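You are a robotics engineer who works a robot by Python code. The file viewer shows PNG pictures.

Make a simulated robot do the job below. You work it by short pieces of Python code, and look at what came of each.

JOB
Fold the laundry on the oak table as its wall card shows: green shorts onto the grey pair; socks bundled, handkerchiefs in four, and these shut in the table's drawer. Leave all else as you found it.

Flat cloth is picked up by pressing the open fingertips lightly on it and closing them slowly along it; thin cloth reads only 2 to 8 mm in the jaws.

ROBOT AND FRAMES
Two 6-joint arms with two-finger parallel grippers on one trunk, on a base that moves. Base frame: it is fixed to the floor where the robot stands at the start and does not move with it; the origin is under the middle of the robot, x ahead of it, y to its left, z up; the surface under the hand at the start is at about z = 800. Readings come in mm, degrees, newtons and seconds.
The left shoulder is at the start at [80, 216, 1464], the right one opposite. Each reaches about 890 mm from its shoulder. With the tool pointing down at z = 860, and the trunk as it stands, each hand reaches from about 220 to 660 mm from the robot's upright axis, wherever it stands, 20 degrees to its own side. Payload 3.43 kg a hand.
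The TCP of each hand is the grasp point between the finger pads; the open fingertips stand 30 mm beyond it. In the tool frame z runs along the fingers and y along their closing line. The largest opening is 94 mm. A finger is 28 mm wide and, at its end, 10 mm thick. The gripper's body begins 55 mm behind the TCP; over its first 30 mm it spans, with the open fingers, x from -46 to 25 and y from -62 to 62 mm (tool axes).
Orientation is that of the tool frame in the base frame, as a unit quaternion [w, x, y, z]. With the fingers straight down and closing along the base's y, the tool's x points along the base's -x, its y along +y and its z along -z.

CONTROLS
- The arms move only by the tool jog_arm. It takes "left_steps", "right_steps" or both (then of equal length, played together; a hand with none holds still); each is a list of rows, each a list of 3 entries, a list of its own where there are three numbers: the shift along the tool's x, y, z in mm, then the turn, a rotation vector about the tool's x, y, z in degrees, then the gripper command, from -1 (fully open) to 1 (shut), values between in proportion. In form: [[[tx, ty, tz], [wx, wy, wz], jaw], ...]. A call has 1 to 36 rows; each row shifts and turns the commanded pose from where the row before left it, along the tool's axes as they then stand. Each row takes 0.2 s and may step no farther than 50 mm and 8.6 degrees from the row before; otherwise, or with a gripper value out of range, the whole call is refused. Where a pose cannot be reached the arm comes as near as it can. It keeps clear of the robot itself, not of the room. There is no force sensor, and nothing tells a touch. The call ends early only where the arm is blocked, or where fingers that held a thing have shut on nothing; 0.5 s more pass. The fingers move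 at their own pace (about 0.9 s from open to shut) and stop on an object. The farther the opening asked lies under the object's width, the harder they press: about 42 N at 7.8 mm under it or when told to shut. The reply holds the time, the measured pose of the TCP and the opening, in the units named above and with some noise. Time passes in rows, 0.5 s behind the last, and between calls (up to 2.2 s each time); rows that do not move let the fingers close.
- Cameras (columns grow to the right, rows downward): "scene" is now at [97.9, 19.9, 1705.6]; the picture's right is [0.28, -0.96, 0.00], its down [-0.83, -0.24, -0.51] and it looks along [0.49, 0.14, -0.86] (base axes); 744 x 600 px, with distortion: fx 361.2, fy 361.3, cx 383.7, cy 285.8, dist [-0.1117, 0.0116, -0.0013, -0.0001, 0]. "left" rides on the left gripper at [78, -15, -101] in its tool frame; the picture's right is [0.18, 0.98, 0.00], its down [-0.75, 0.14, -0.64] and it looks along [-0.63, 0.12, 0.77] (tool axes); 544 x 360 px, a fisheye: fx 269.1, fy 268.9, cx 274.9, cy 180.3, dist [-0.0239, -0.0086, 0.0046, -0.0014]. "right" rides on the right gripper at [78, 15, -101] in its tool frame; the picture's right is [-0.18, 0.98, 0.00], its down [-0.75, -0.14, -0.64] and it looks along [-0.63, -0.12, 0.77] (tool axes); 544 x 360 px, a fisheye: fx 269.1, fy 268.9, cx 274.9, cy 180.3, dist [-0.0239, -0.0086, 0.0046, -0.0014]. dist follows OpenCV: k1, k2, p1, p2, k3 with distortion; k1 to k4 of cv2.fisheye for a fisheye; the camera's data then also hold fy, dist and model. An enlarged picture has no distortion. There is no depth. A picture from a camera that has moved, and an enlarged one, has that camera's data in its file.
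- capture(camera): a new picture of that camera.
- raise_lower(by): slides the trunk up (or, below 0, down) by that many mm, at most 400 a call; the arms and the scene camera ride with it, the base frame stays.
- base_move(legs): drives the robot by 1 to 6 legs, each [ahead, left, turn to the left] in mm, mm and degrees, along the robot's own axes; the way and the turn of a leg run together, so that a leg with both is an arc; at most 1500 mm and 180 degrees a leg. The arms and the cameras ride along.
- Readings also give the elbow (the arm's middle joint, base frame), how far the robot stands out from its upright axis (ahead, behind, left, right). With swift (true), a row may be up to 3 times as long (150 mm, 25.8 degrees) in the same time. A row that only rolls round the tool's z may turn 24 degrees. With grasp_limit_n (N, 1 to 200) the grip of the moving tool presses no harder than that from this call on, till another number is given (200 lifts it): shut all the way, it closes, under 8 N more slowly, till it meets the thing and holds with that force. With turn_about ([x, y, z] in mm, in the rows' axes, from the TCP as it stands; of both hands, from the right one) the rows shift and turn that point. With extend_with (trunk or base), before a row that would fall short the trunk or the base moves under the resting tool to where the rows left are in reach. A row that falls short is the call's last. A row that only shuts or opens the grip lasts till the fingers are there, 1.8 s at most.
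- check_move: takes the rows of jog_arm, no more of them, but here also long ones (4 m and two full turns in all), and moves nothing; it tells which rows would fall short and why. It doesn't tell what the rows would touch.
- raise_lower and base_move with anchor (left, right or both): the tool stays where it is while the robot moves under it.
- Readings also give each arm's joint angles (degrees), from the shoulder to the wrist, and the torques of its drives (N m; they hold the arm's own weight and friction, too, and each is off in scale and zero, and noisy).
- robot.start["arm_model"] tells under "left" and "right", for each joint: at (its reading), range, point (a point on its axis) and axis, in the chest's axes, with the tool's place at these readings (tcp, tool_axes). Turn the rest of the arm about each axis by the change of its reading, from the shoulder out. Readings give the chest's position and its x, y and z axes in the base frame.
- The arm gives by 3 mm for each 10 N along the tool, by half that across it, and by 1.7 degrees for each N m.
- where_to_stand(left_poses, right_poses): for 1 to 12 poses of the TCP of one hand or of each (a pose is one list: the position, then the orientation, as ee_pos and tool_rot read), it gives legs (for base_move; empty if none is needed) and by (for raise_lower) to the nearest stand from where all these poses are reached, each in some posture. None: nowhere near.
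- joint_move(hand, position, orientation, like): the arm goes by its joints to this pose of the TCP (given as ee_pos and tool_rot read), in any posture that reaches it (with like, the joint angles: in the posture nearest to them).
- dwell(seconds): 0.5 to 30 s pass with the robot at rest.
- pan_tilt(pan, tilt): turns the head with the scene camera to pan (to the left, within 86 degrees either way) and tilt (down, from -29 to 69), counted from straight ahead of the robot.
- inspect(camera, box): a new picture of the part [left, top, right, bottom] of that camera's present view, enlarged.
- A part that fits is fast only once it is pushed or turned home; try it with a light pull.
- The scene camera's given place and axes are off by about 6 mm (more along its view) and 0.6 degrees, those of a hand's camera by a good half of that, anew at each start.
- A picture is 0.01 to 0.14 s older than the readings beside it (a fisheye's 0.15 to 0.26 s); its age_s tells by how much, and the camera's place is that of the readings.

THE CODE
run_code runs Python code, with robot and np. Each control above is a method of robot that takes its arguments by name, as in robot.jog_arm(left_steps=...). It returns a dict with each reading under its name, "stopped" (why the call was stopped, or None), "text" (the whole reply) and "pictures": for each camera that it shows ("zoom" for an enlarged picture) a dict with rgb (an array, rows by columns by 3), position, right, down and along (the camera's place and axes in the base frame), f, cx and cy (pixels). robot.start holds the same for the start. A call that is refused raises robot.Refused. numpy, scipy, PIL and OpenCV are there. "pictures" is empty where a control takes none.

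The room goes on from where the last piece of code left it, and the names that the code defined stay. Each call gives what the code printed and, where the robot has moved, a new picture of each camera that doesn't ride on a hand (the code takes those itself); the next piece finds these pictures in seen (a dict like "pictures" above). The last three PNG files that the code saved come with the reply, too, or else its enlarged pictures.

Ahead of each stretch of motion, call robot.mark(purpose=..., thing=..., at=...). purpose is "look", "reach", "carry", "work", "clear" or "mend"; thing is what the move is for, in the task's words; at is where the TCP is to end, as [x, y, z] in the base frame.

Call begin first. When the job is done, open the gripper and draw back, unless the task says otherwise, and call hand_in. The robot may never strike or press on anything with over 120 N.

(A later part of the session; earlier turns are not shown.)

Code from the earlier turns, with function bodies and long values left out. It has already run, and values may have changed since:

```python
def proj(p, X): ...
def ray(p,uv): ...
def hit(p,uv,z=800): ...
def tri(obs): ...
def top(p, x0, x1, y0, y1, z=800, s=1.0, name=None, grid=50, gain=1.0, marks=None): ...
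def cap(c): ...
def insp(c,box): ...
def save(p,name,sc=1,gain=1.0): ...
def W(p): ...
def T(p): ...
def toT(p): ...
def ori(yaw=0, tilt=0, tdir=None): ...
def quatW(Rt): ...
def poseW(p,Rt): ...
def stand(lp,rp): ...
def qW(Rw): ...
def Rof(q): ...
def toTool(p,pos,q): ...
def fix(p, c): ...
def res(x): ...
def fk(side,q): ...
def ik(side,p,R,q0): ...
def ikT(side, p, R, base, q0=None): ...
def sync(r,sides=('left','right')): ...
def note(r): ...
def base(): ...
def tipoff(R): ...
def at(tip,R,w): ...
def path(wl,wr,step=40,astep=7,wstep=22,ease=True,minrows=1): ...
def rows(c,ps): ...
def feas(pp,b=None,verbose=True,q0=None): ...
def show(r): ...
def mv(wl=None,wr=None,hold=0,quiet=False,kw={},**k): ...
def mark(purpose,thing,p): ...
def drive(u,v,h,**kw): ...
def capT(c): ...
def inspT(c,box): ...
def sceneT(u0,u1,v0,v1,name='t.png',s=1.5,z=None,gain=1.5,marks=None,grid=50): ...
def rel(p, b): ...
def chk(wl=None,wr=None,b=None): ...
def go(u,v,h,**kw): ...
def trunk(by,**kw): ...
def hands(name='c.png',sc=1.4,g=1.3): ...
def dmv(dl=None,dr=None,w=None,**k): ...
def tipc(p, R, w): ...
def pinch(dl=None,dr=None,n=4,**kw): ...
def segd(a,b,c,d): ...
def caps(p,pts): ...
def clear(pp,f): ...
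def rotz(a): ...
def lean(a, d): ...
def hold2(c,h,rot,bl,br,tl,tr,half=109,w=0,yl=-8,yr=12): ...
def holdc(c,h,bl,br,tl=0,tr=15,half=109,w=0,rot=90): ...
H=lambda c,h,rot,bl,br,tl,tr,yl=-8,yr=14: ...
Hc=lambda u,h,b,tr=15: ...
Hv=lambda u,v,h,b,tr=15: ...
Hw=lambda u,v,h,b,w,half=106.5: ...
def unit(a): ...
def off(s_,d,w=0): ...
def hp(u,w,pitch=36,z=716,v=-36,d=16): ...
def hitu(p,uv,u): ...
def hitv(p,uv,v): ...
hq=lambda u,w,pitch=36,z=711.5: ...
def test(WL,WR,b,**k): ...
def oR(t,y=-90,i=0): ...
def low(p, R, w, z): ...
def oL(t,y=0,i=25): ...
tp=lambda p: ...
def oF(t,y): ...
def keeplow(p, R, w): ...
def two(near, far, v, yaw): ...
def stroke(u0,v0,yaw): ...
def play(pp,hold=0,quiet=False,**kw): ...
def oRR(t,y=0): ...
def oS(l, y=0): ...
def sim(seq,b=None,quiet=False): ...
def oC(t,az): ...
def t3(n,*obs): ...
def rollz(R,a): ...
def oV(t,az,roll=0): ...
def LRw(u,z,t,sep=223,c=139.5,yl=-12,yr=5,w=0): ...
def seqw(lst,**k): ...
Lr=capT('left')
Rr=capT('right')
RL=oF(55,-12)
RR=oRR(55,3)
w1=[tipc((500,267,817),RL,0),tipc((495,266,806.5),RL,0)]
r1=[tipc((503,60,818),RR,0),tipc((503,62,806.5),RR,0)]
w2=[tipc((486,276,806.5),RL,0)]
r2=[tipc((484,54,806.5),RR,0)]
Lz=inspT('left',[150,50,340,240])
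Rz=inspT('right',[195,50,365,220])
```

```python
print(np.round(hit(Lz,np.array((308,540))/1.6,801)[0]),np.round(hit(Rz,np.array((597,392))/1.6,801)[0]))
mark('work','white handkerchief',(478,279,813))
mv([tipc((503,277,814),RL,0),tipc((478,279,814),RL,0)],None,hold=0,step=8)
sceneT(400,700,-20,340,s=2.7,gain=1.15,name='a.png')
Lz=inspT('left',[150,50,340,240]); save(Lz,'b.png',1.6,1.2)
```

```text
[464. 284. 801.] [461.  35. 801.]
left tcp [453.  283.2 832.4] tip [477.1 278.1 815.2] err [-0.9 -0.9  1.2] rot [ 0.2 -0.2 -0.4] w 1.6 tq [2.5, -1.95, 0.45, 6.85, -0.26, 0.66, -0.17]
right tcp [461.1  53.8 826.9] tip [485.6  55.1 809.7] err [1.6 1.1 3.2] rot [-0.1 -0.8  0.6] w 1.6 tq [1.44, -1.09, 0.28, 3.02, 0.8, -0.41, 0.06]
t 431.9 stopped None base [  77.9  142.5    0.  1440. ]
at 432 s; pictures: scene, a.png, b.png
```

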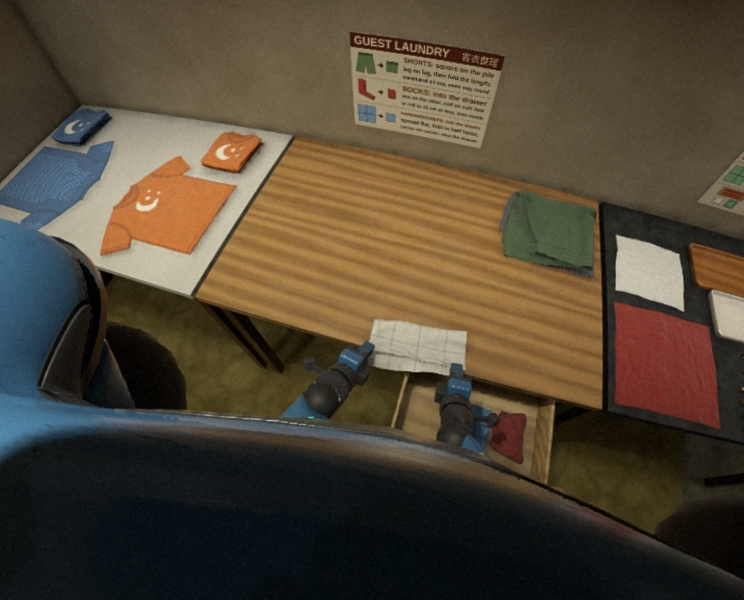

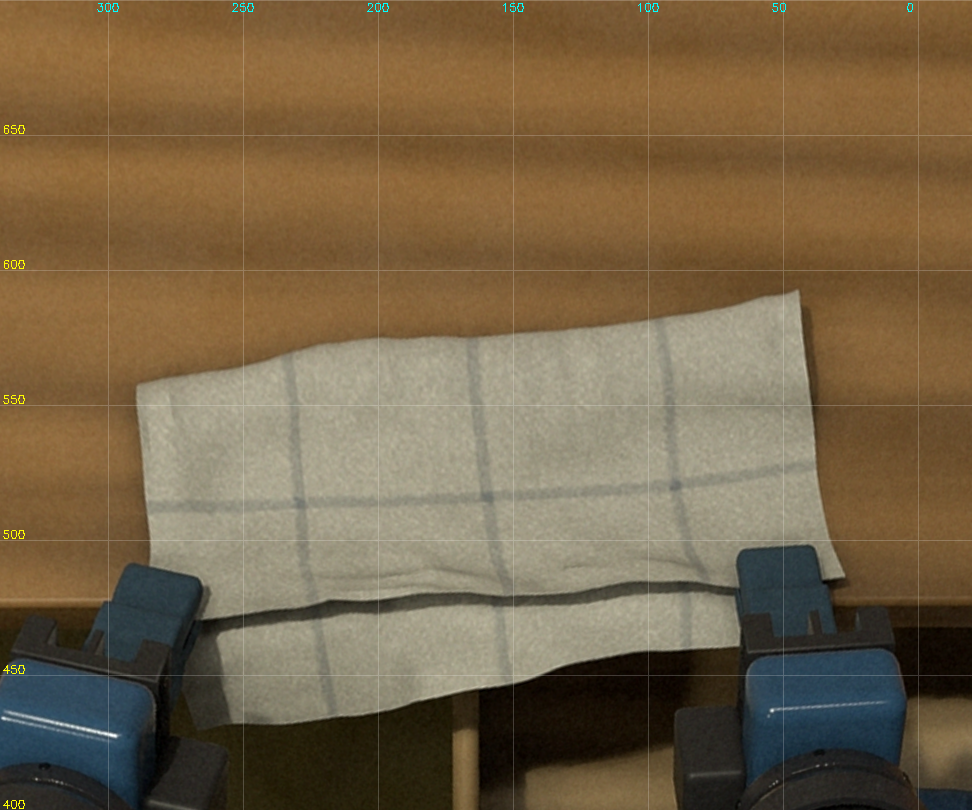

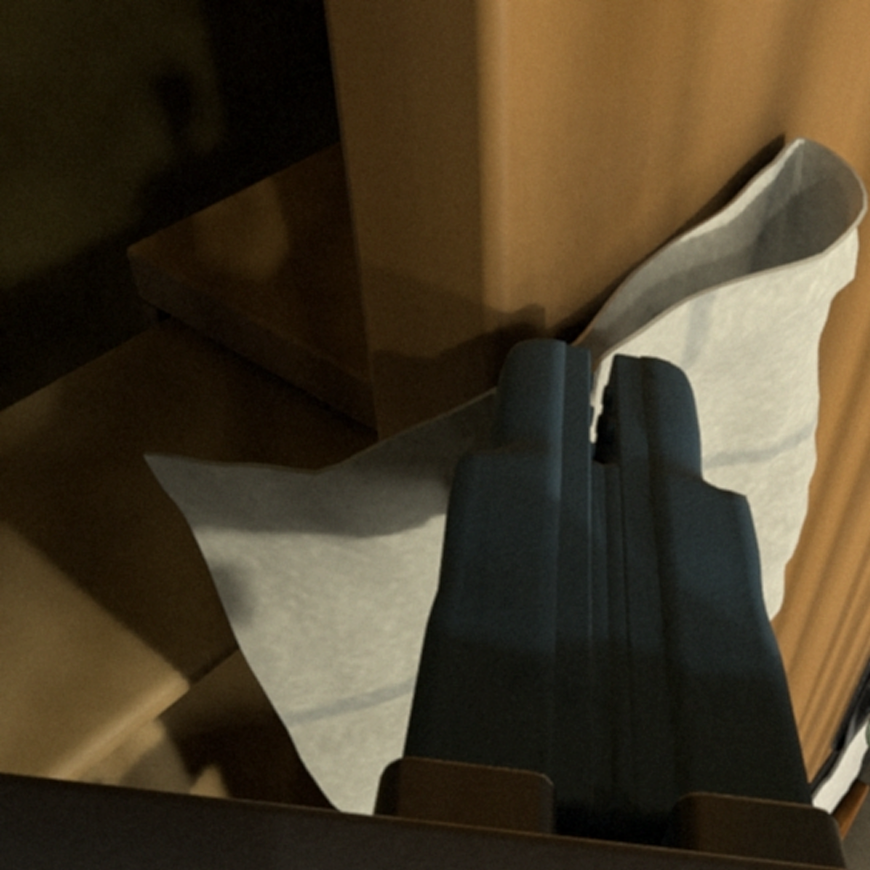

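```python
w1=[tipc((487,278,811),RL,0),tipc((493,278,807.5),RL,0),tipc((509,277,807.5),RL,0)]
w2=[keeplow((509,277,812),RL,16)]; r2=[keeplow((485,54.5,812),RR,16)]
w3=[keeplow((477,283,814),RL,16)]; r3=[keeplow((458,53,814),RR,16)]
_=sim([(w1,None,dict(step=8)),(w2,r2,dict(wstep=8)),(w3,r3,dict(step=12))])
mark('mend','white handkerchief',(509,277,807.5))
mv(w1,None,hold=0,step=8)
sceneT(400,700,-20,340,s=2.7,gain=1.15,name='a.png')
```

```text
left 13 err 0.0 bad [] qmin [-16. -29.  92. -16. -16. -83.] qmax [-14. -24.  98.  -6. -13. -72.] dq 2.4 elbz 1094 camz 883
right 13 err 0.0 bad [] qmin [-46. -26.  91. -59. -41. -16.] qmax [-40. -22.  96. -56. -36. -10.] dq 2.1 elbz 1091 camz 882
clearance [156, 155, 156, 156, 156, 156, 155, 154, 154, 155, 157, 160, 161] (3, 3)
every row is in reach [ 0  1  2  3  4  5  6  7  8  9 10 11 12]
left tcp [484.4 281.1 827.4] tip [508.4 276.  810.2] err [-0.6 -1.   2.7] rot [ 0.  -0.4 -0.5] w 1.6 tq [2.88, -0.88, 0.6, 6.06, -0.02, 0.3, -0.21]
right tcp [461.2  53.7 826.9] tip [485.7  55.  809.7] err [1.7 1.  3.2] rot [-0.1 -0.9  0.5] w 1.6 tq [1.61, -0.99, 0.02, 2.93, 0.83, -0.31, 0.03]
t 433.5 stopped None base [  77.6  142.5    0.  1440. ]
at 434 s; pictures: scene, a.png
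```

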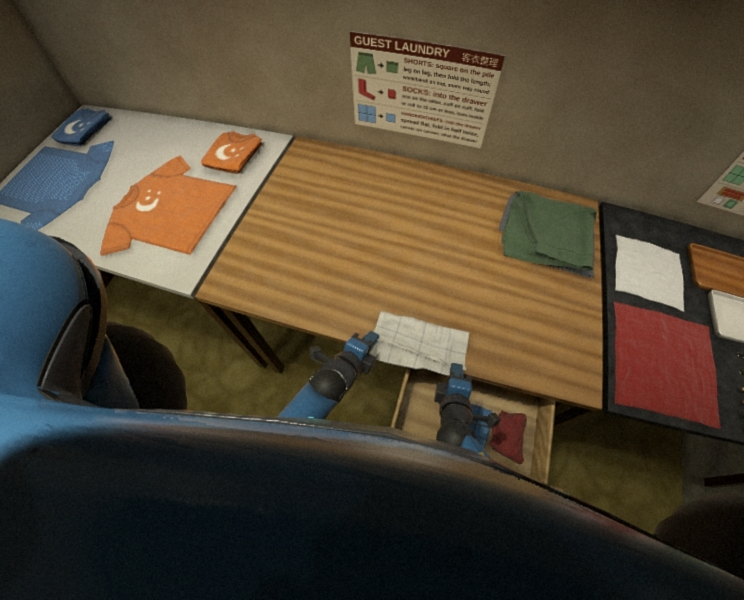

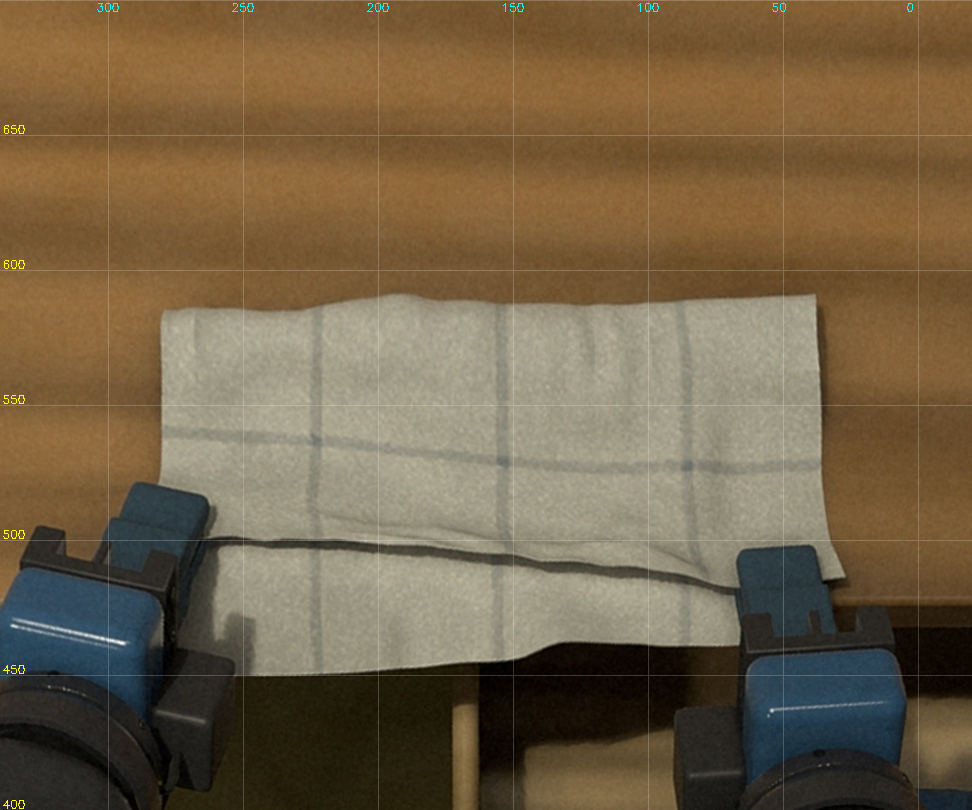

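```python
w1=[tipc((522,276,807.5),RL,0)]
w2=[keeplow((522,276,812),RL,16)]; r2=[keeplow((485,54.5,812),RR,16)]
w3=[keeplow((490,282,814),RL,16)]; r3=[keeplow((458,53,814),RR,16)]
_=sim([(w1,None,dict(step=8)),(w2,r2,dict(wstep=8)),(w3,r3,dict(step=12))])
mv(w1,None,hold=0,step=7,quiet=True)
mark('clear','white handkerchief',(490,282,814))
mv(w2,r2,hold=2,wstep=8,quiet=True)
mv(w3,r3,hold=0,step=12)
sceneT(400,700,-20,340,s=2.7,gain=1.15,name='a.png')
Lz=inspT('left',[150,50,340,240]); save(Lz,'b.png',1.6,1.2)
Rz=inspT('right',[195,50,365,220]); save(Rz,'c.png',1.6,1.3)
```

```text
left 10 err 0.0 bad [] qmin [-14. -27.  91.  -7. -16. -85.] qmax [-13. -22.  97.  -4. -14. -82.] dq 1.6 elbz 1090 camz 883
right 10 err 0.0 bad [] qmin [-46. -26.  91. -59. -41. -16.] qmax [-40. -22.  96. -56. -36. -10.] dq 2.1 elbz 1091 camz 882
clearance [156, 156, 157, 156, 155, 155, 156, 158, 160, 161] (3, 3)
every row is in reach [0 1 2 3 4 5 6 7 8 9]
left tcp [470.3 285.8 838.8] tip [494.3 280.7 821.6] err [-0.2 -0.4  1. ] rot [-0.2 -0.2 -0.3] w 16.2 tq [2.05, -0.18, 0.43, 6.95, 0.06, 0.93, -0.18]
right tcp [438.   51.1 837.1] tip [462.5  52.4 819.9] err [-0.1 -0.8 -0.7] rot [-0.2 -0.2  0.2] w 15.7 tq [1.25, 2.12, 0.48, 6.85, -0.3, 0.31, 0.02]
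t 437.0 stopped None base [  78.7  142.6    0.  1440. ]
at 437 s; pictures: scene, a.png, b.png, c.png
```

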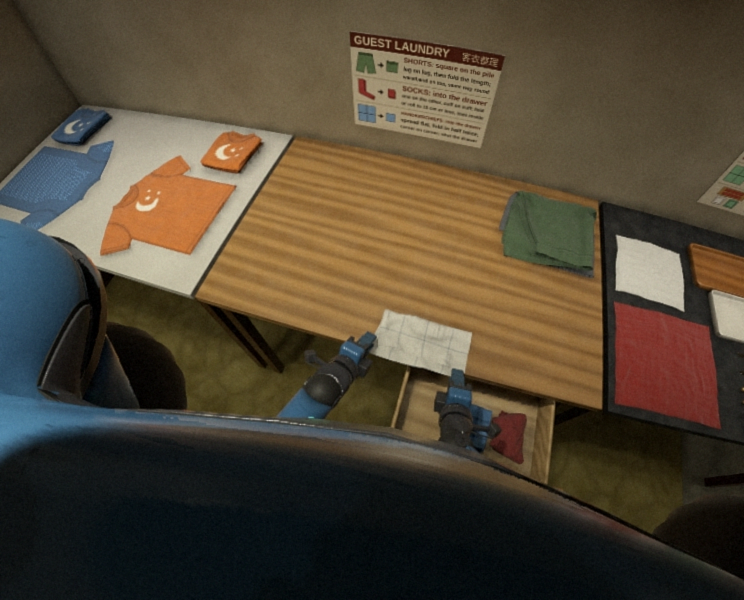

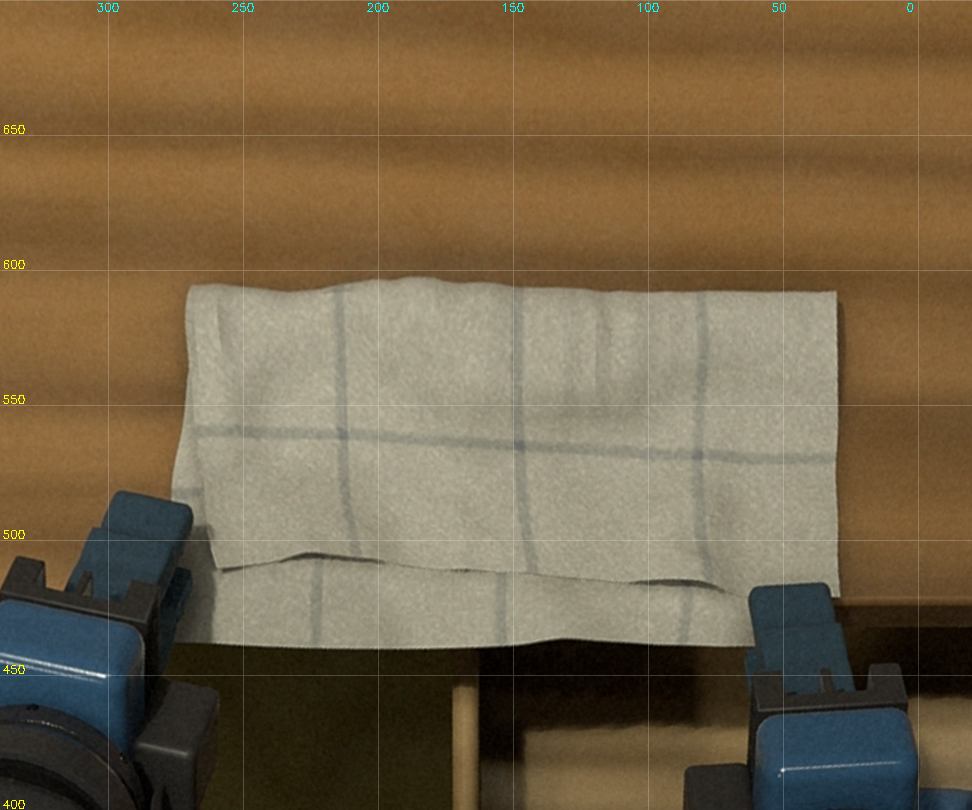

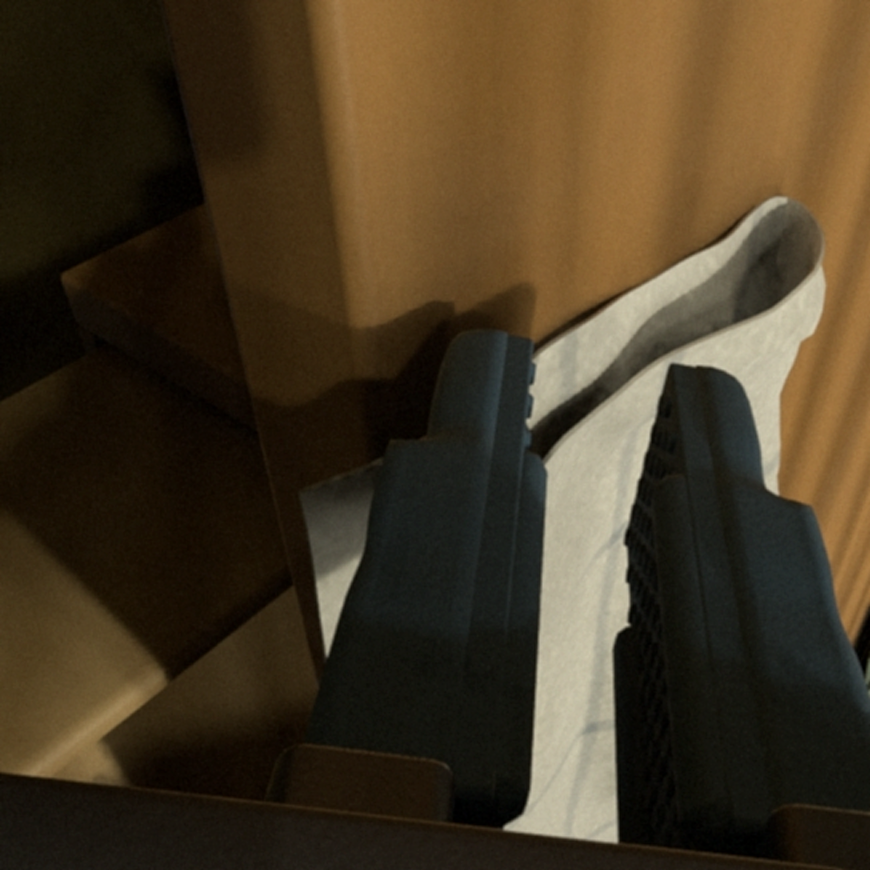

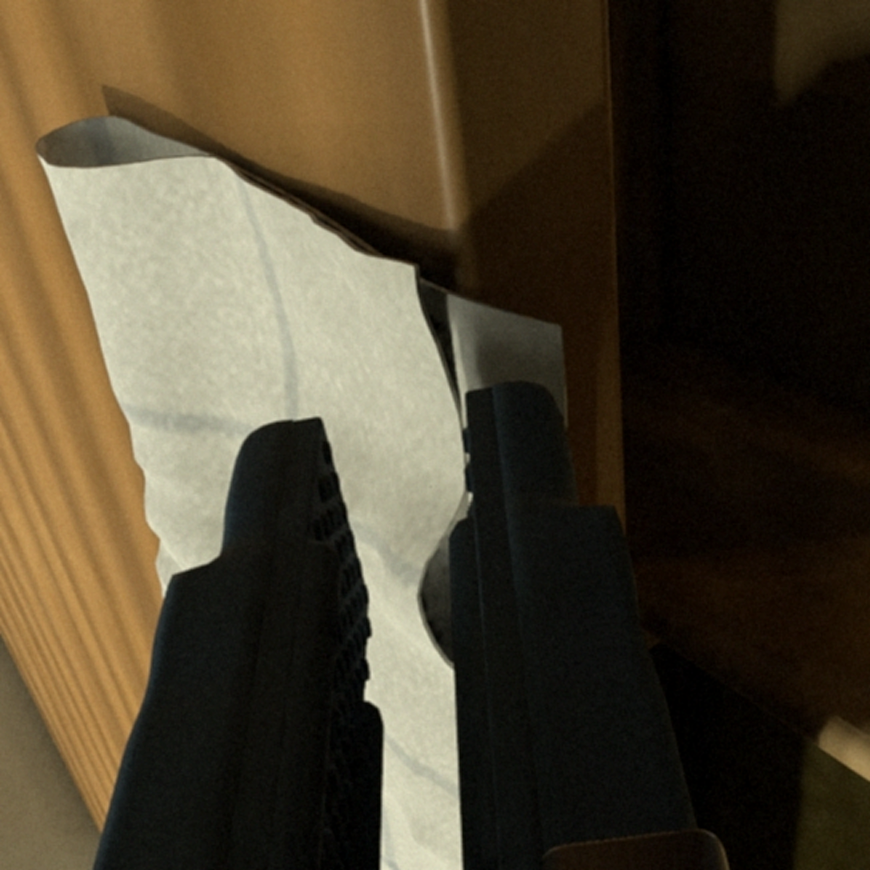

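```python
K=lambda p,R: keeplow(p,R,16)
w1=[K((497,268,824),RL),K((515,246,821),RL),K((518,243,809),RL)]
r1=[K((472,53,824),RR),K((504,52,821),RR),K((508,52,809),RR)]
w2=[K((493,261,809),RL)]; r2=[K((492,58,809),RR)]
_=sim([(w1,r1,dict(step=14)),(w2,r2,dict(step=7))])
mark('work','white handkerchief',(493,261,809))
mv(w1,r1,hold=0,step=14)
mv(w2,r2,hold=0,step=7)
sceneT(400,700,-20,340,s=2.7,gain=1.15,name='a.png')
Lz=inspT('left',[150,50,340,240]); save(Lz,'b.png',1.6,1.2)
Rz=inspT('right',[195,50,365,220]); save(Rz,'c.png',1.6,1.3)
```

```text
left 12 err 0.0 bad [] qmin [-23. -27.  92. -30. -20. -77.] qmax [-16. -21.  98. -11. -16. -55.] dq 7.4 elbz 1089 camz 891
right 12 err 0.0 bad [] qmin [-45. -26.  91. -58. -40. -23.] qmax [-35. -20.  98. -52. -33. -12.] dq 3.6 elbz 1087 camz 891
clearance [156, 146, 136, 127, 123, 121, 123, 125, 127, 130, 132, 133] (3, 3)
every row is in reach [ 0  1  2  3  4  5  6  7  8  9 10 11]
left tcp [498.4 246.9 834.2] tip [522.4 241.8 817. ] err [-0.1 -0.2  1.4] rot [-0.1 -0.4 -0.2] w 16.2 tq [1.51, 0.77, 0.72, 7.37, -0.04, 0.56, -0.18]
right tcp [488.3  50.2 833.5] tip [512.8  51.5 816.3] err [ 0.2 -0.7  0.7] rot [-0.3 -0.3  0.2] w 15.4 tq [1.17, 3.39, 0.45, 6.52, -0.05, 0.42, 0.04]
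t 438.6 stopped None base [  78.4  142.7    0.  1440.1]
left tcp [473.6 264.6 834.2] tip [497.7 259.5 817. ] err [ 0.2 -0.5  1.4] rot [-0.2 -0.3 -0.2] w 15.9 tq [1.87, -0.83, 0.58, 6.99, -0.11, 0.64, -0.23]
right tcp [472.7  56.7 833.3] tip [497.3  58.  816.1] err [ 0.7 -0.2  0.5] rot [-0.3 -0.4  0.3] w 15.4 tq [0.91, 1.69, 0.24, 6.02, 0.26, 0.17, 0.09]
t 440.1 stopped None base [  78.3  142.6    0.  1440. ]
at 440 s; pictures: scene, a.png, b.png, c.png
```

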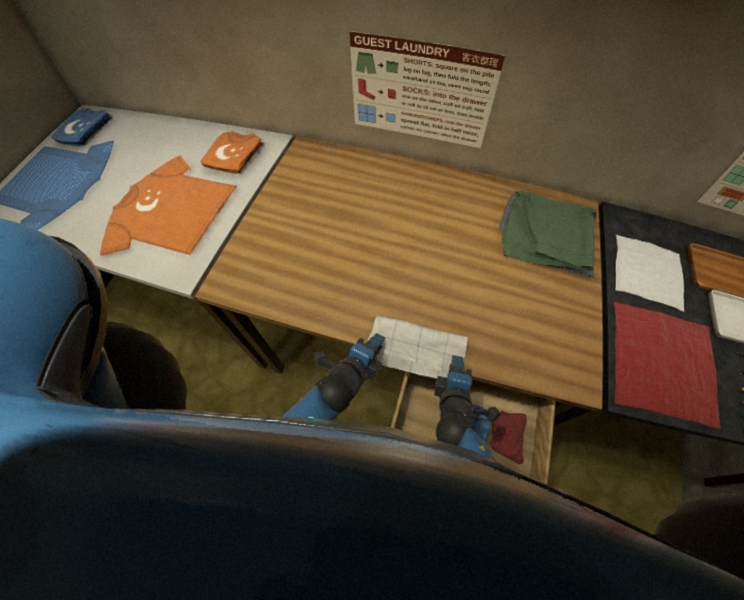

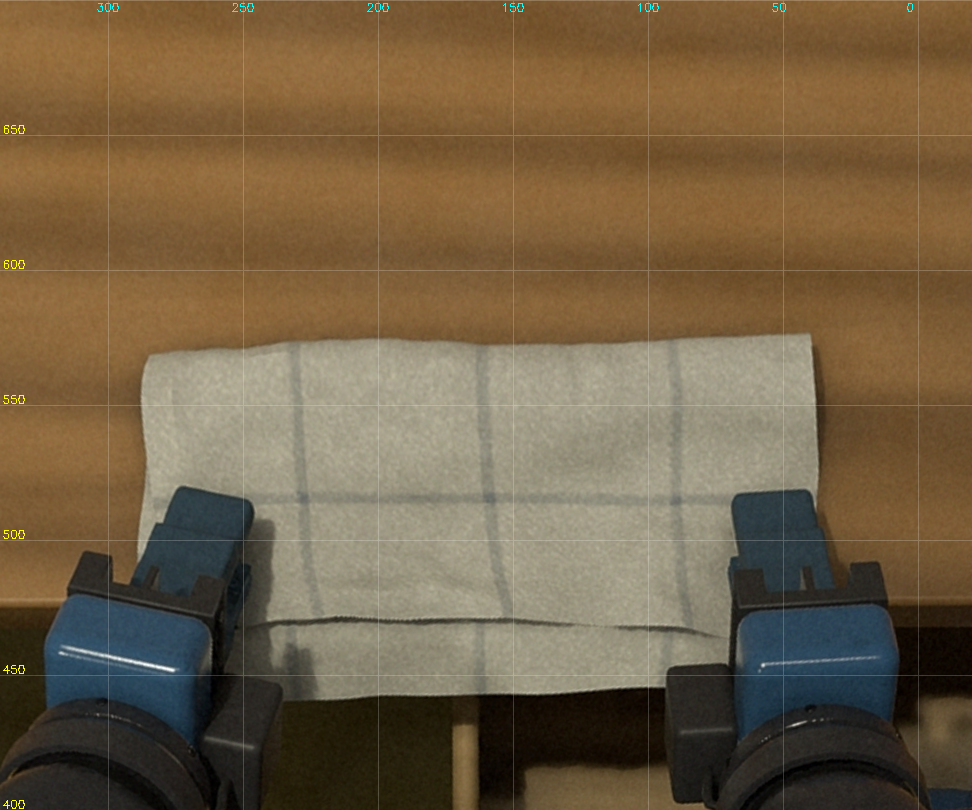

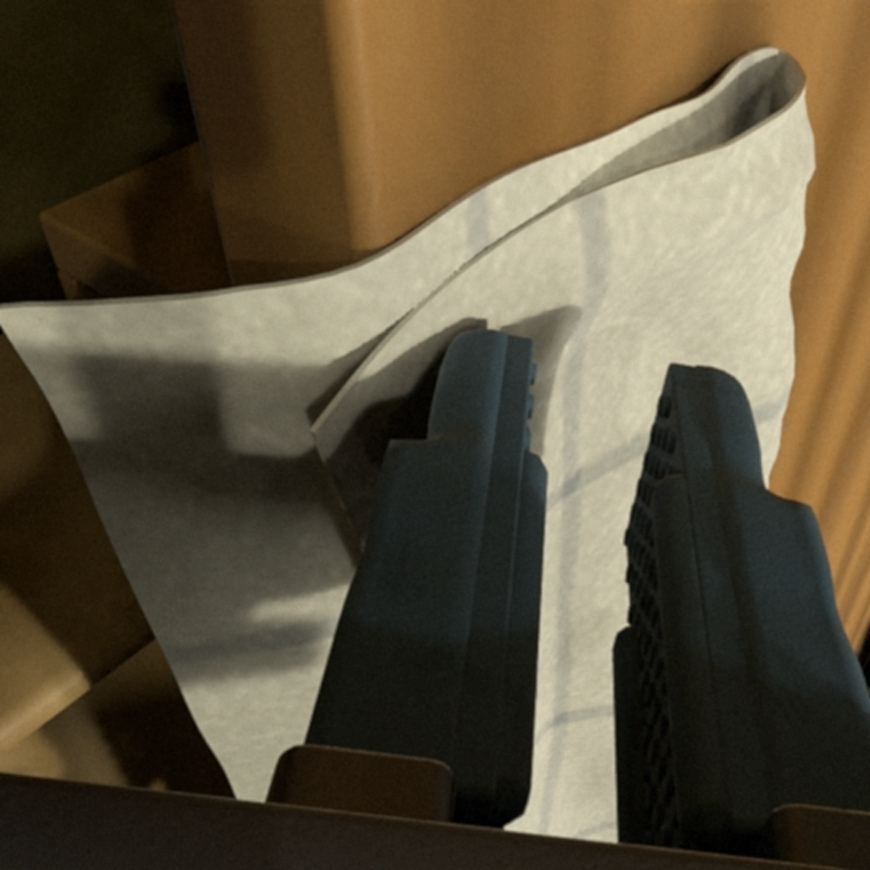

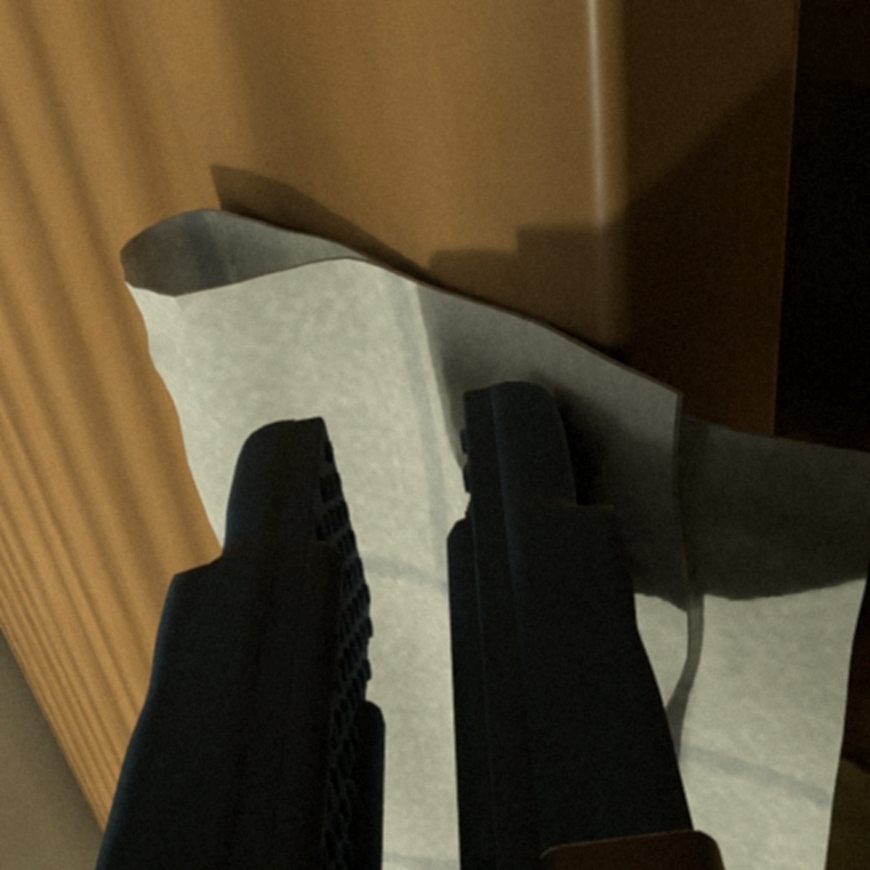

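```python
mark('work','white handkerchief',(485,263,806))
mv([K((493,261,805.5),RL)],[K((492,58,806.5),RR)],hold=0,step=4,quiet=True)
mv([K((485,263,805.5),RL)],[K((484,58,806.5),RR)],hold=0,step=4)
sceneT(400,700,-20,340,s=2.7,gain=1.15,name='a.png')
Lz=inspT('left',[150,50,340,240]); save(Lz,'b.png',1.6,1.2)
Rz=inspT('right',[195,50,365,220]); save(Rz,'c.png',1.6,1.3)
```

```text
left tcp [466.5 266.3 833.4] tip [490.6 261.2 816.2] err [ 1.1 -0.9  4.1] rot [ 0.1 -0.6 -0.4] w 15.4 tq [1.54, -2.72, 0.7, 3.86, 0.03, -0.48, -0.06]
right tcp [464.9  57.4 832.9] tip [489.4  58.6 815.7] err [0.8 0.4 2.6] rot [-0.1 -0.7  0.2] w 14.9 tq [0.59, -0.21, 0.1, 3.86, 0.79, -0.04, 0.02]
t 442.7 stopped None base [  78.   142.4    0.  1440. ]
at 443 s; pictures: scene, a.png, b.png, c.png
```

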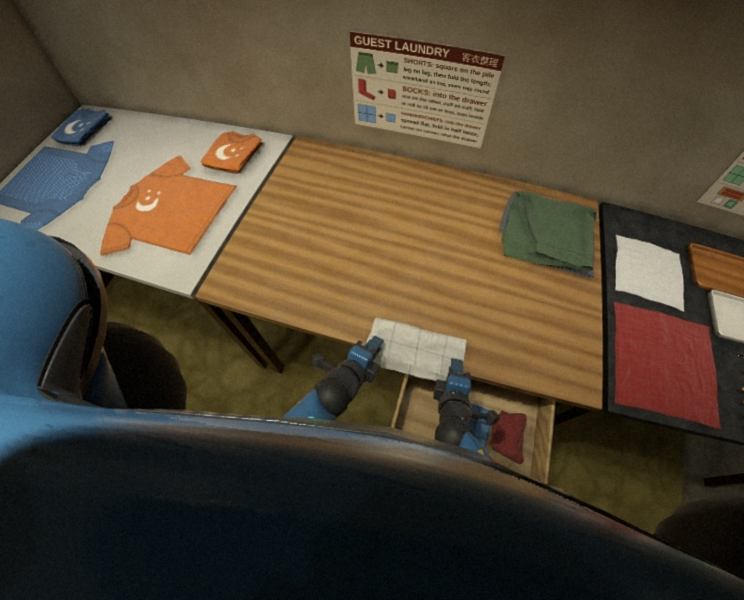

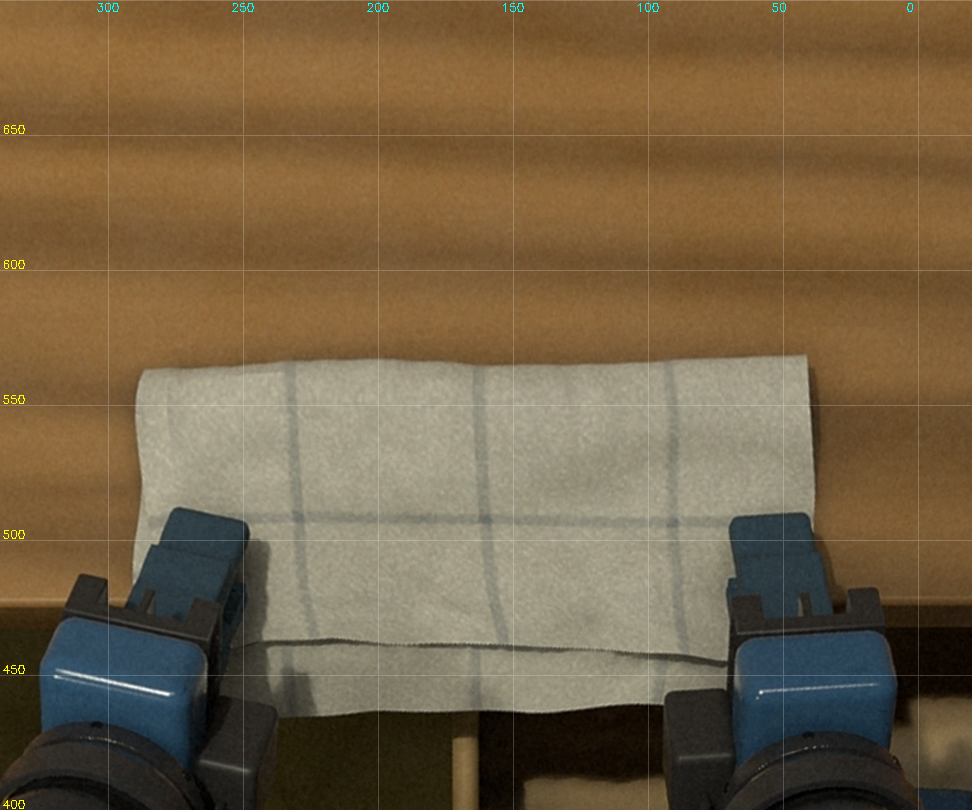

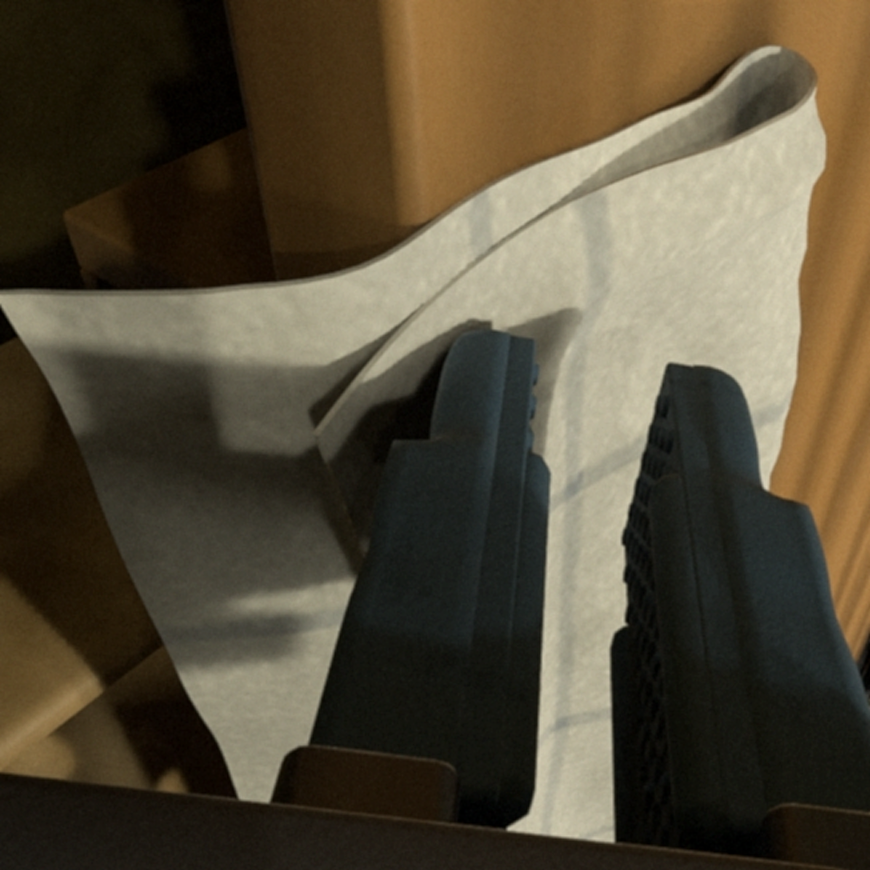

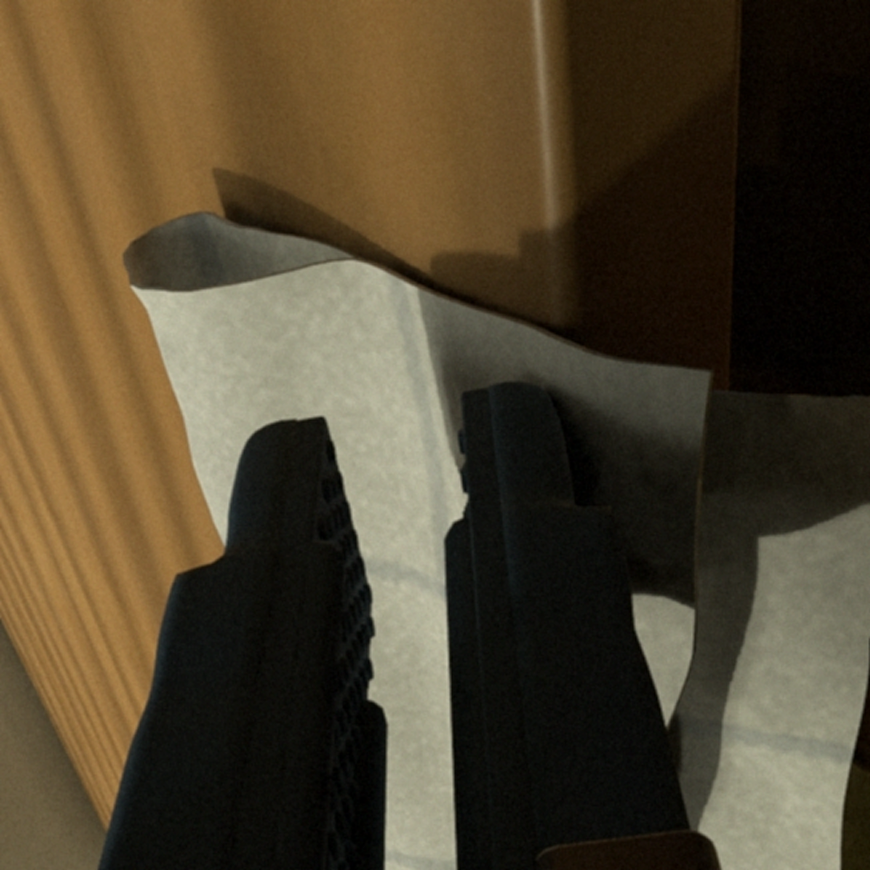

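```python
RL=oF(55,-3); RR=oRR(55,2)
w1=[keeplow((482,263,819),oF(55,-10),20),keeplow((446,262,816),RL,30)]
r1=[keeplow((481,57,819),RR,20),keeplow((440,47,816),RR,30)]
_=sim([(w1,r1,dict(step=14))])
mark('mend','white handkerchief',(446,262,816))
mv(w1,r1,hold=0,step=14)
sceneT(400,700,-20,340,s=2.7,gain=1.15,name='a.png')
Lz=inspT('left',[170,50,340,220]); save(Lz,'b.png',1.6,1.2)
Rz=inspT('right',[195,50,365,220]); save(Rz,'c.png',1.6,1.3)
```

```text
left 5 err 0.0 bad [] qmin [-40. -30.  97. -58. -35. -53.] qmax [-22. -27. 100. -32. -18. -15.] dq 12.2 elbz 1100 camz 896
right 5 err 0.0 bad [] qmin [-49. -28.  94. -59. -44. -15.] qmax [-42. -23.  99. -56. -38.  -8.] dq 3.4 elbz 1091 camz 896
clearance [134, 133, 132, 132, 131] (1, 1)
every row is in reach [0 1 2 3 4]
left tcp [430.1 262.6 846.6] tip [454.7 261.3 829.4] err [ 0.1 -0.2  1.1] rot [ 0.1  0.1 -0.4] w 28.6 tq [1.55, -1.63, 0.37, 6.87, -0.47, 0.18, -0.18]
right tcp [423.5  46.7 845.2] tip [448.   47.6 828. ] err [-0.6  0.3 -0.3] rot [-0.  -0.1  0.3] w 31.1 tq [1.71, 1.34, 0.36, 7.34, -0.38, 0.35, -0.03]
t 445.4 stopped None base [  78.6  142.6    0.  1440. ]
at 445 s; pictures: scene, a.png, b.png, c.png
```

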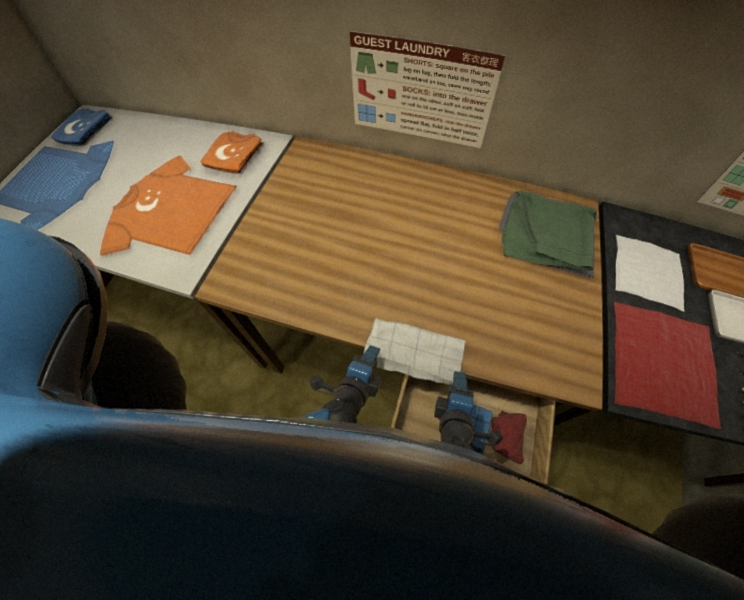

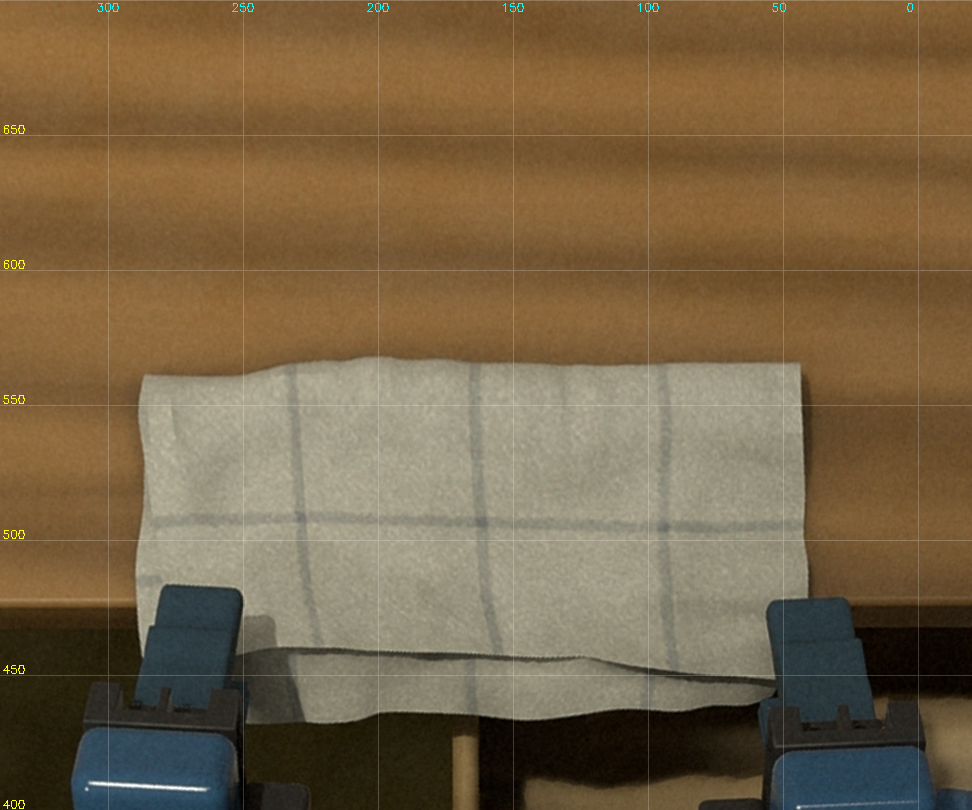

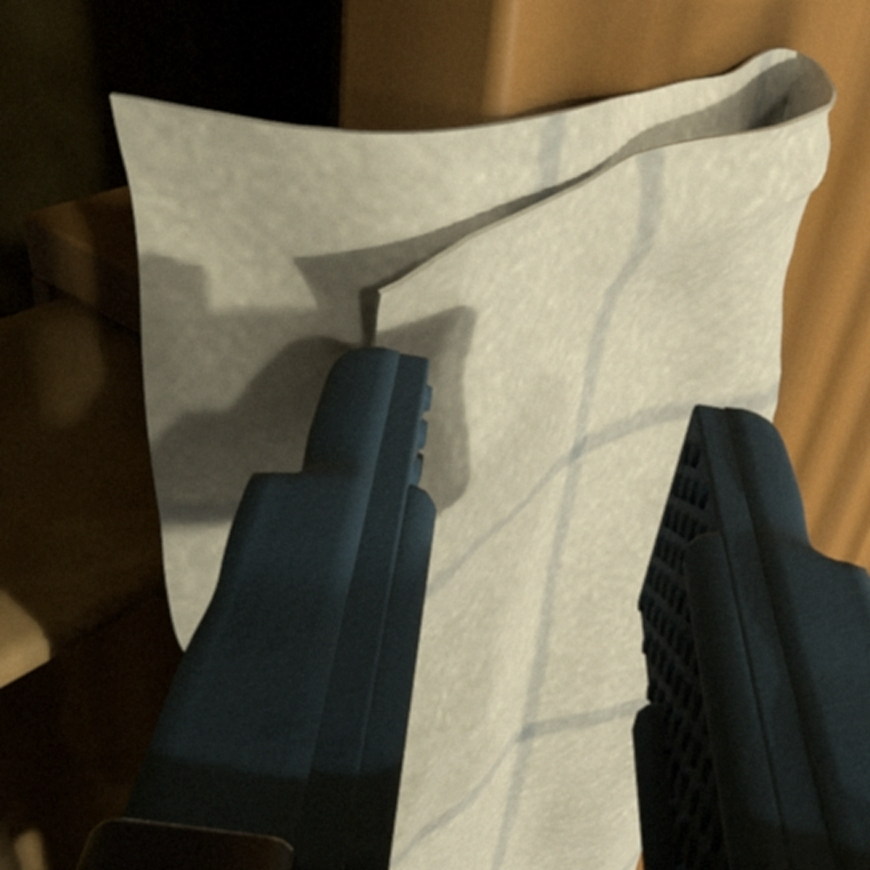

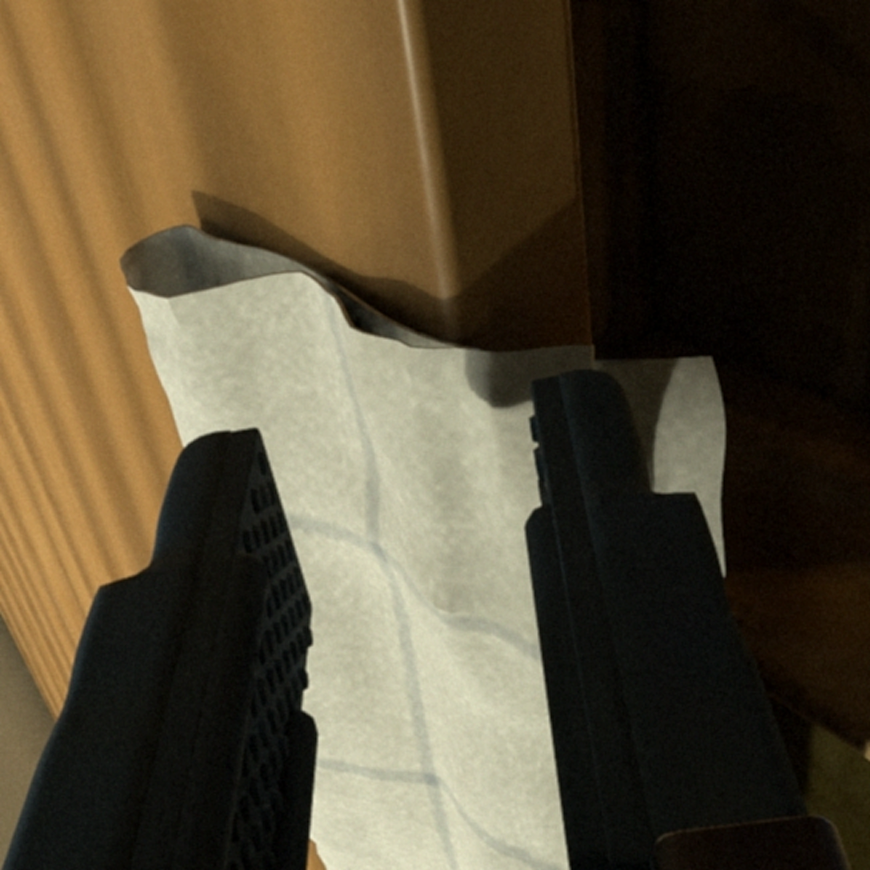

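```python
S=inspT('scene',[345,330,485,410]); save(S,'a.png',1.5,1.2)
for z in (810,805,800,795,790,785,780):
    print(z,'Ltop',np.round(hit(Lz,np.array((380,291))/1.6,z)[0][:2]),'Llow',np.round(hit(Lz,np.array((111,93))/1.6,z)[0][:2]),'Rtop',np.round(hit(Rz,np.array((593,347))/1.6,z)[0][:2]),'Rlow',np.round(hit(Rz,np.array((712,357))/1.6,z)[0][:2]))
```

```text
810 Ltop [447. 282.] Llow [413. 308.] Rtop [434.  31.] Rlow [415.  26.]
805 Ltop [453. 278.] Llow [417. 305.] Rtop [440.  35.] Rlow [420.  30.]
800 Ltop [459. 274.] Llow [421. 303.] Rtop [446.  39.] Rlow [425.  33.]
795 Ltop [465. 271.] Llow [425. 301.] Rtop [452.  43.] Rlow [430.  37.]
790 Ltop [471. 267.] Llow [429. 299.] Rtop [457.  47.] Rlow [435.  41.]
785 Ltop [476. 263.] Llow [433. 297.] Rtop [463.  51.] Rlow [439.  44.]
780 Ltop [482. 260.] Llow [437. 295.] Rtop [469.  55.] Rlow [444.  48.]
at 445 s; pictures: a.png
```

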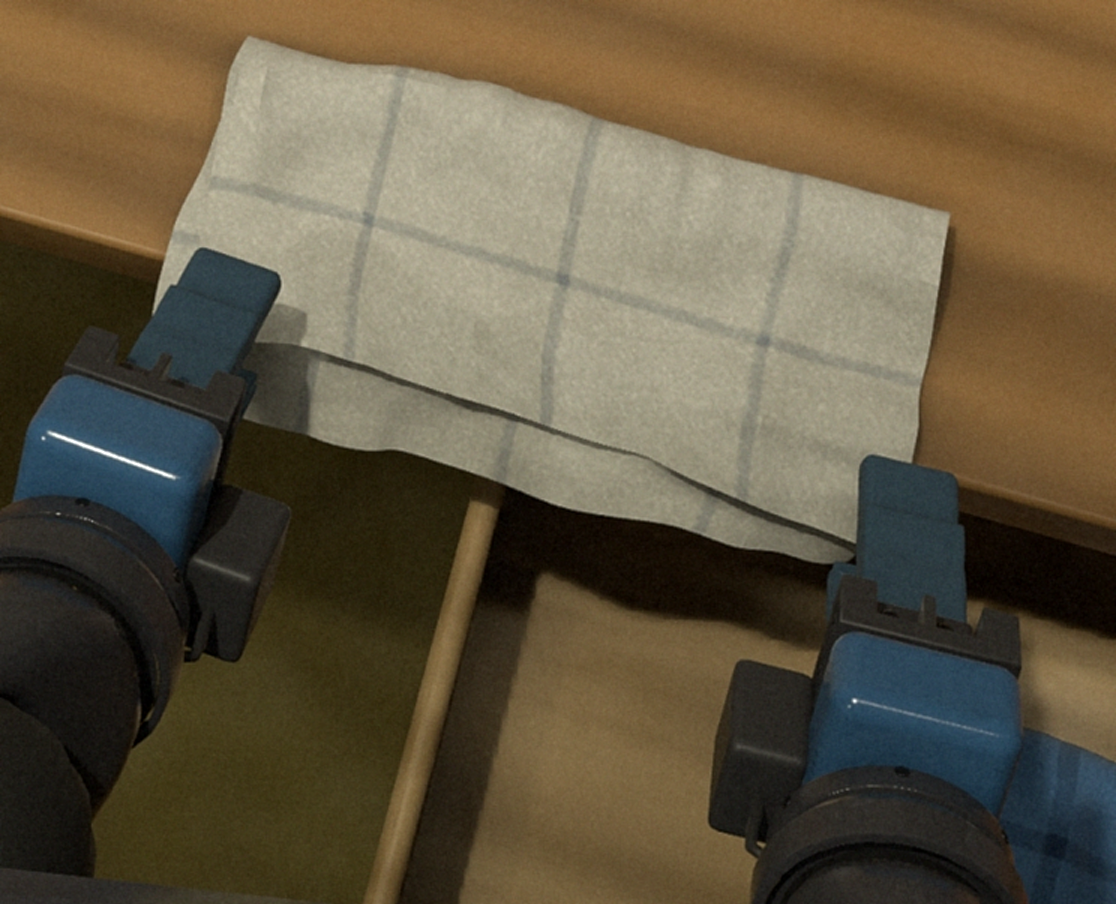

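```python
KL=lambda p,w=30: keeplow(p,RL,w); KR=lambda p,w=30: keeplow(p,RR,w)
w1=[KL((446,264,797)),KL((459,264,797)),KL((467,264,802)),KL((474,264,808))]
r1=[KR((440,53,793)),KR((456,53,791.5)),KR((464,53,797)),KR((470,53,805))]
_=sim([(w1,r1,dict(step=9))])
mark('mend','white handkerchief',(474,264,808))
mv(w1,r1,hold=0,step=9)
Lz=inspT('left',[170,50,340,220]); save(Lz,'b.png',1.6,1.2)
Rz=inspT('right',[195,50,365,220]); save(Rz,'c.png',1.6,1.3)
```

```text
left 8 err 0.0 bad [] qmin [-40. -30.  95. -61. -35. -22.] qmax [-33. -26.  99. -54. -30. -10.] dq 3.4 elbz 1099 camz 884
right 8 err 0.0 bad [] qmin [-51. -27.  92. -63. -44. -12.] qmax [-43. -24.  97. -58. -39.  -3.] dq 2.8 elbz 1093 camz 879
clearance [129, 128, 127, 127, 127, 127, 127, 127] (1, 1)
every row is in reach [0 1 2 3 4 5 6 7]
left tcp [458.5 264.3 838.3] tip [483.  263.  821.1] err [ 0.4 -0.5  0.8] rot [ 0.1  0.1 -0.4] w 28.6 tq [1.5, -0.53, 0.39, 6.98, -0.47, 0.3, -0.12]
right tcp [453.5  52.2 834.2] tip [478.1  53.1 817. ] err [-0.5 -0.2 -0.3] rot [-0.  -0.1  0.3] w 31.1 tq [0.82, 3.56, 0.5, 6.91, -0.38, 0.29, 0.07]
t 447.5 stopped None base [  78.8  142.6    0.  1440. ]
at 448 s; pictures: scene, b.png, c.png
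```

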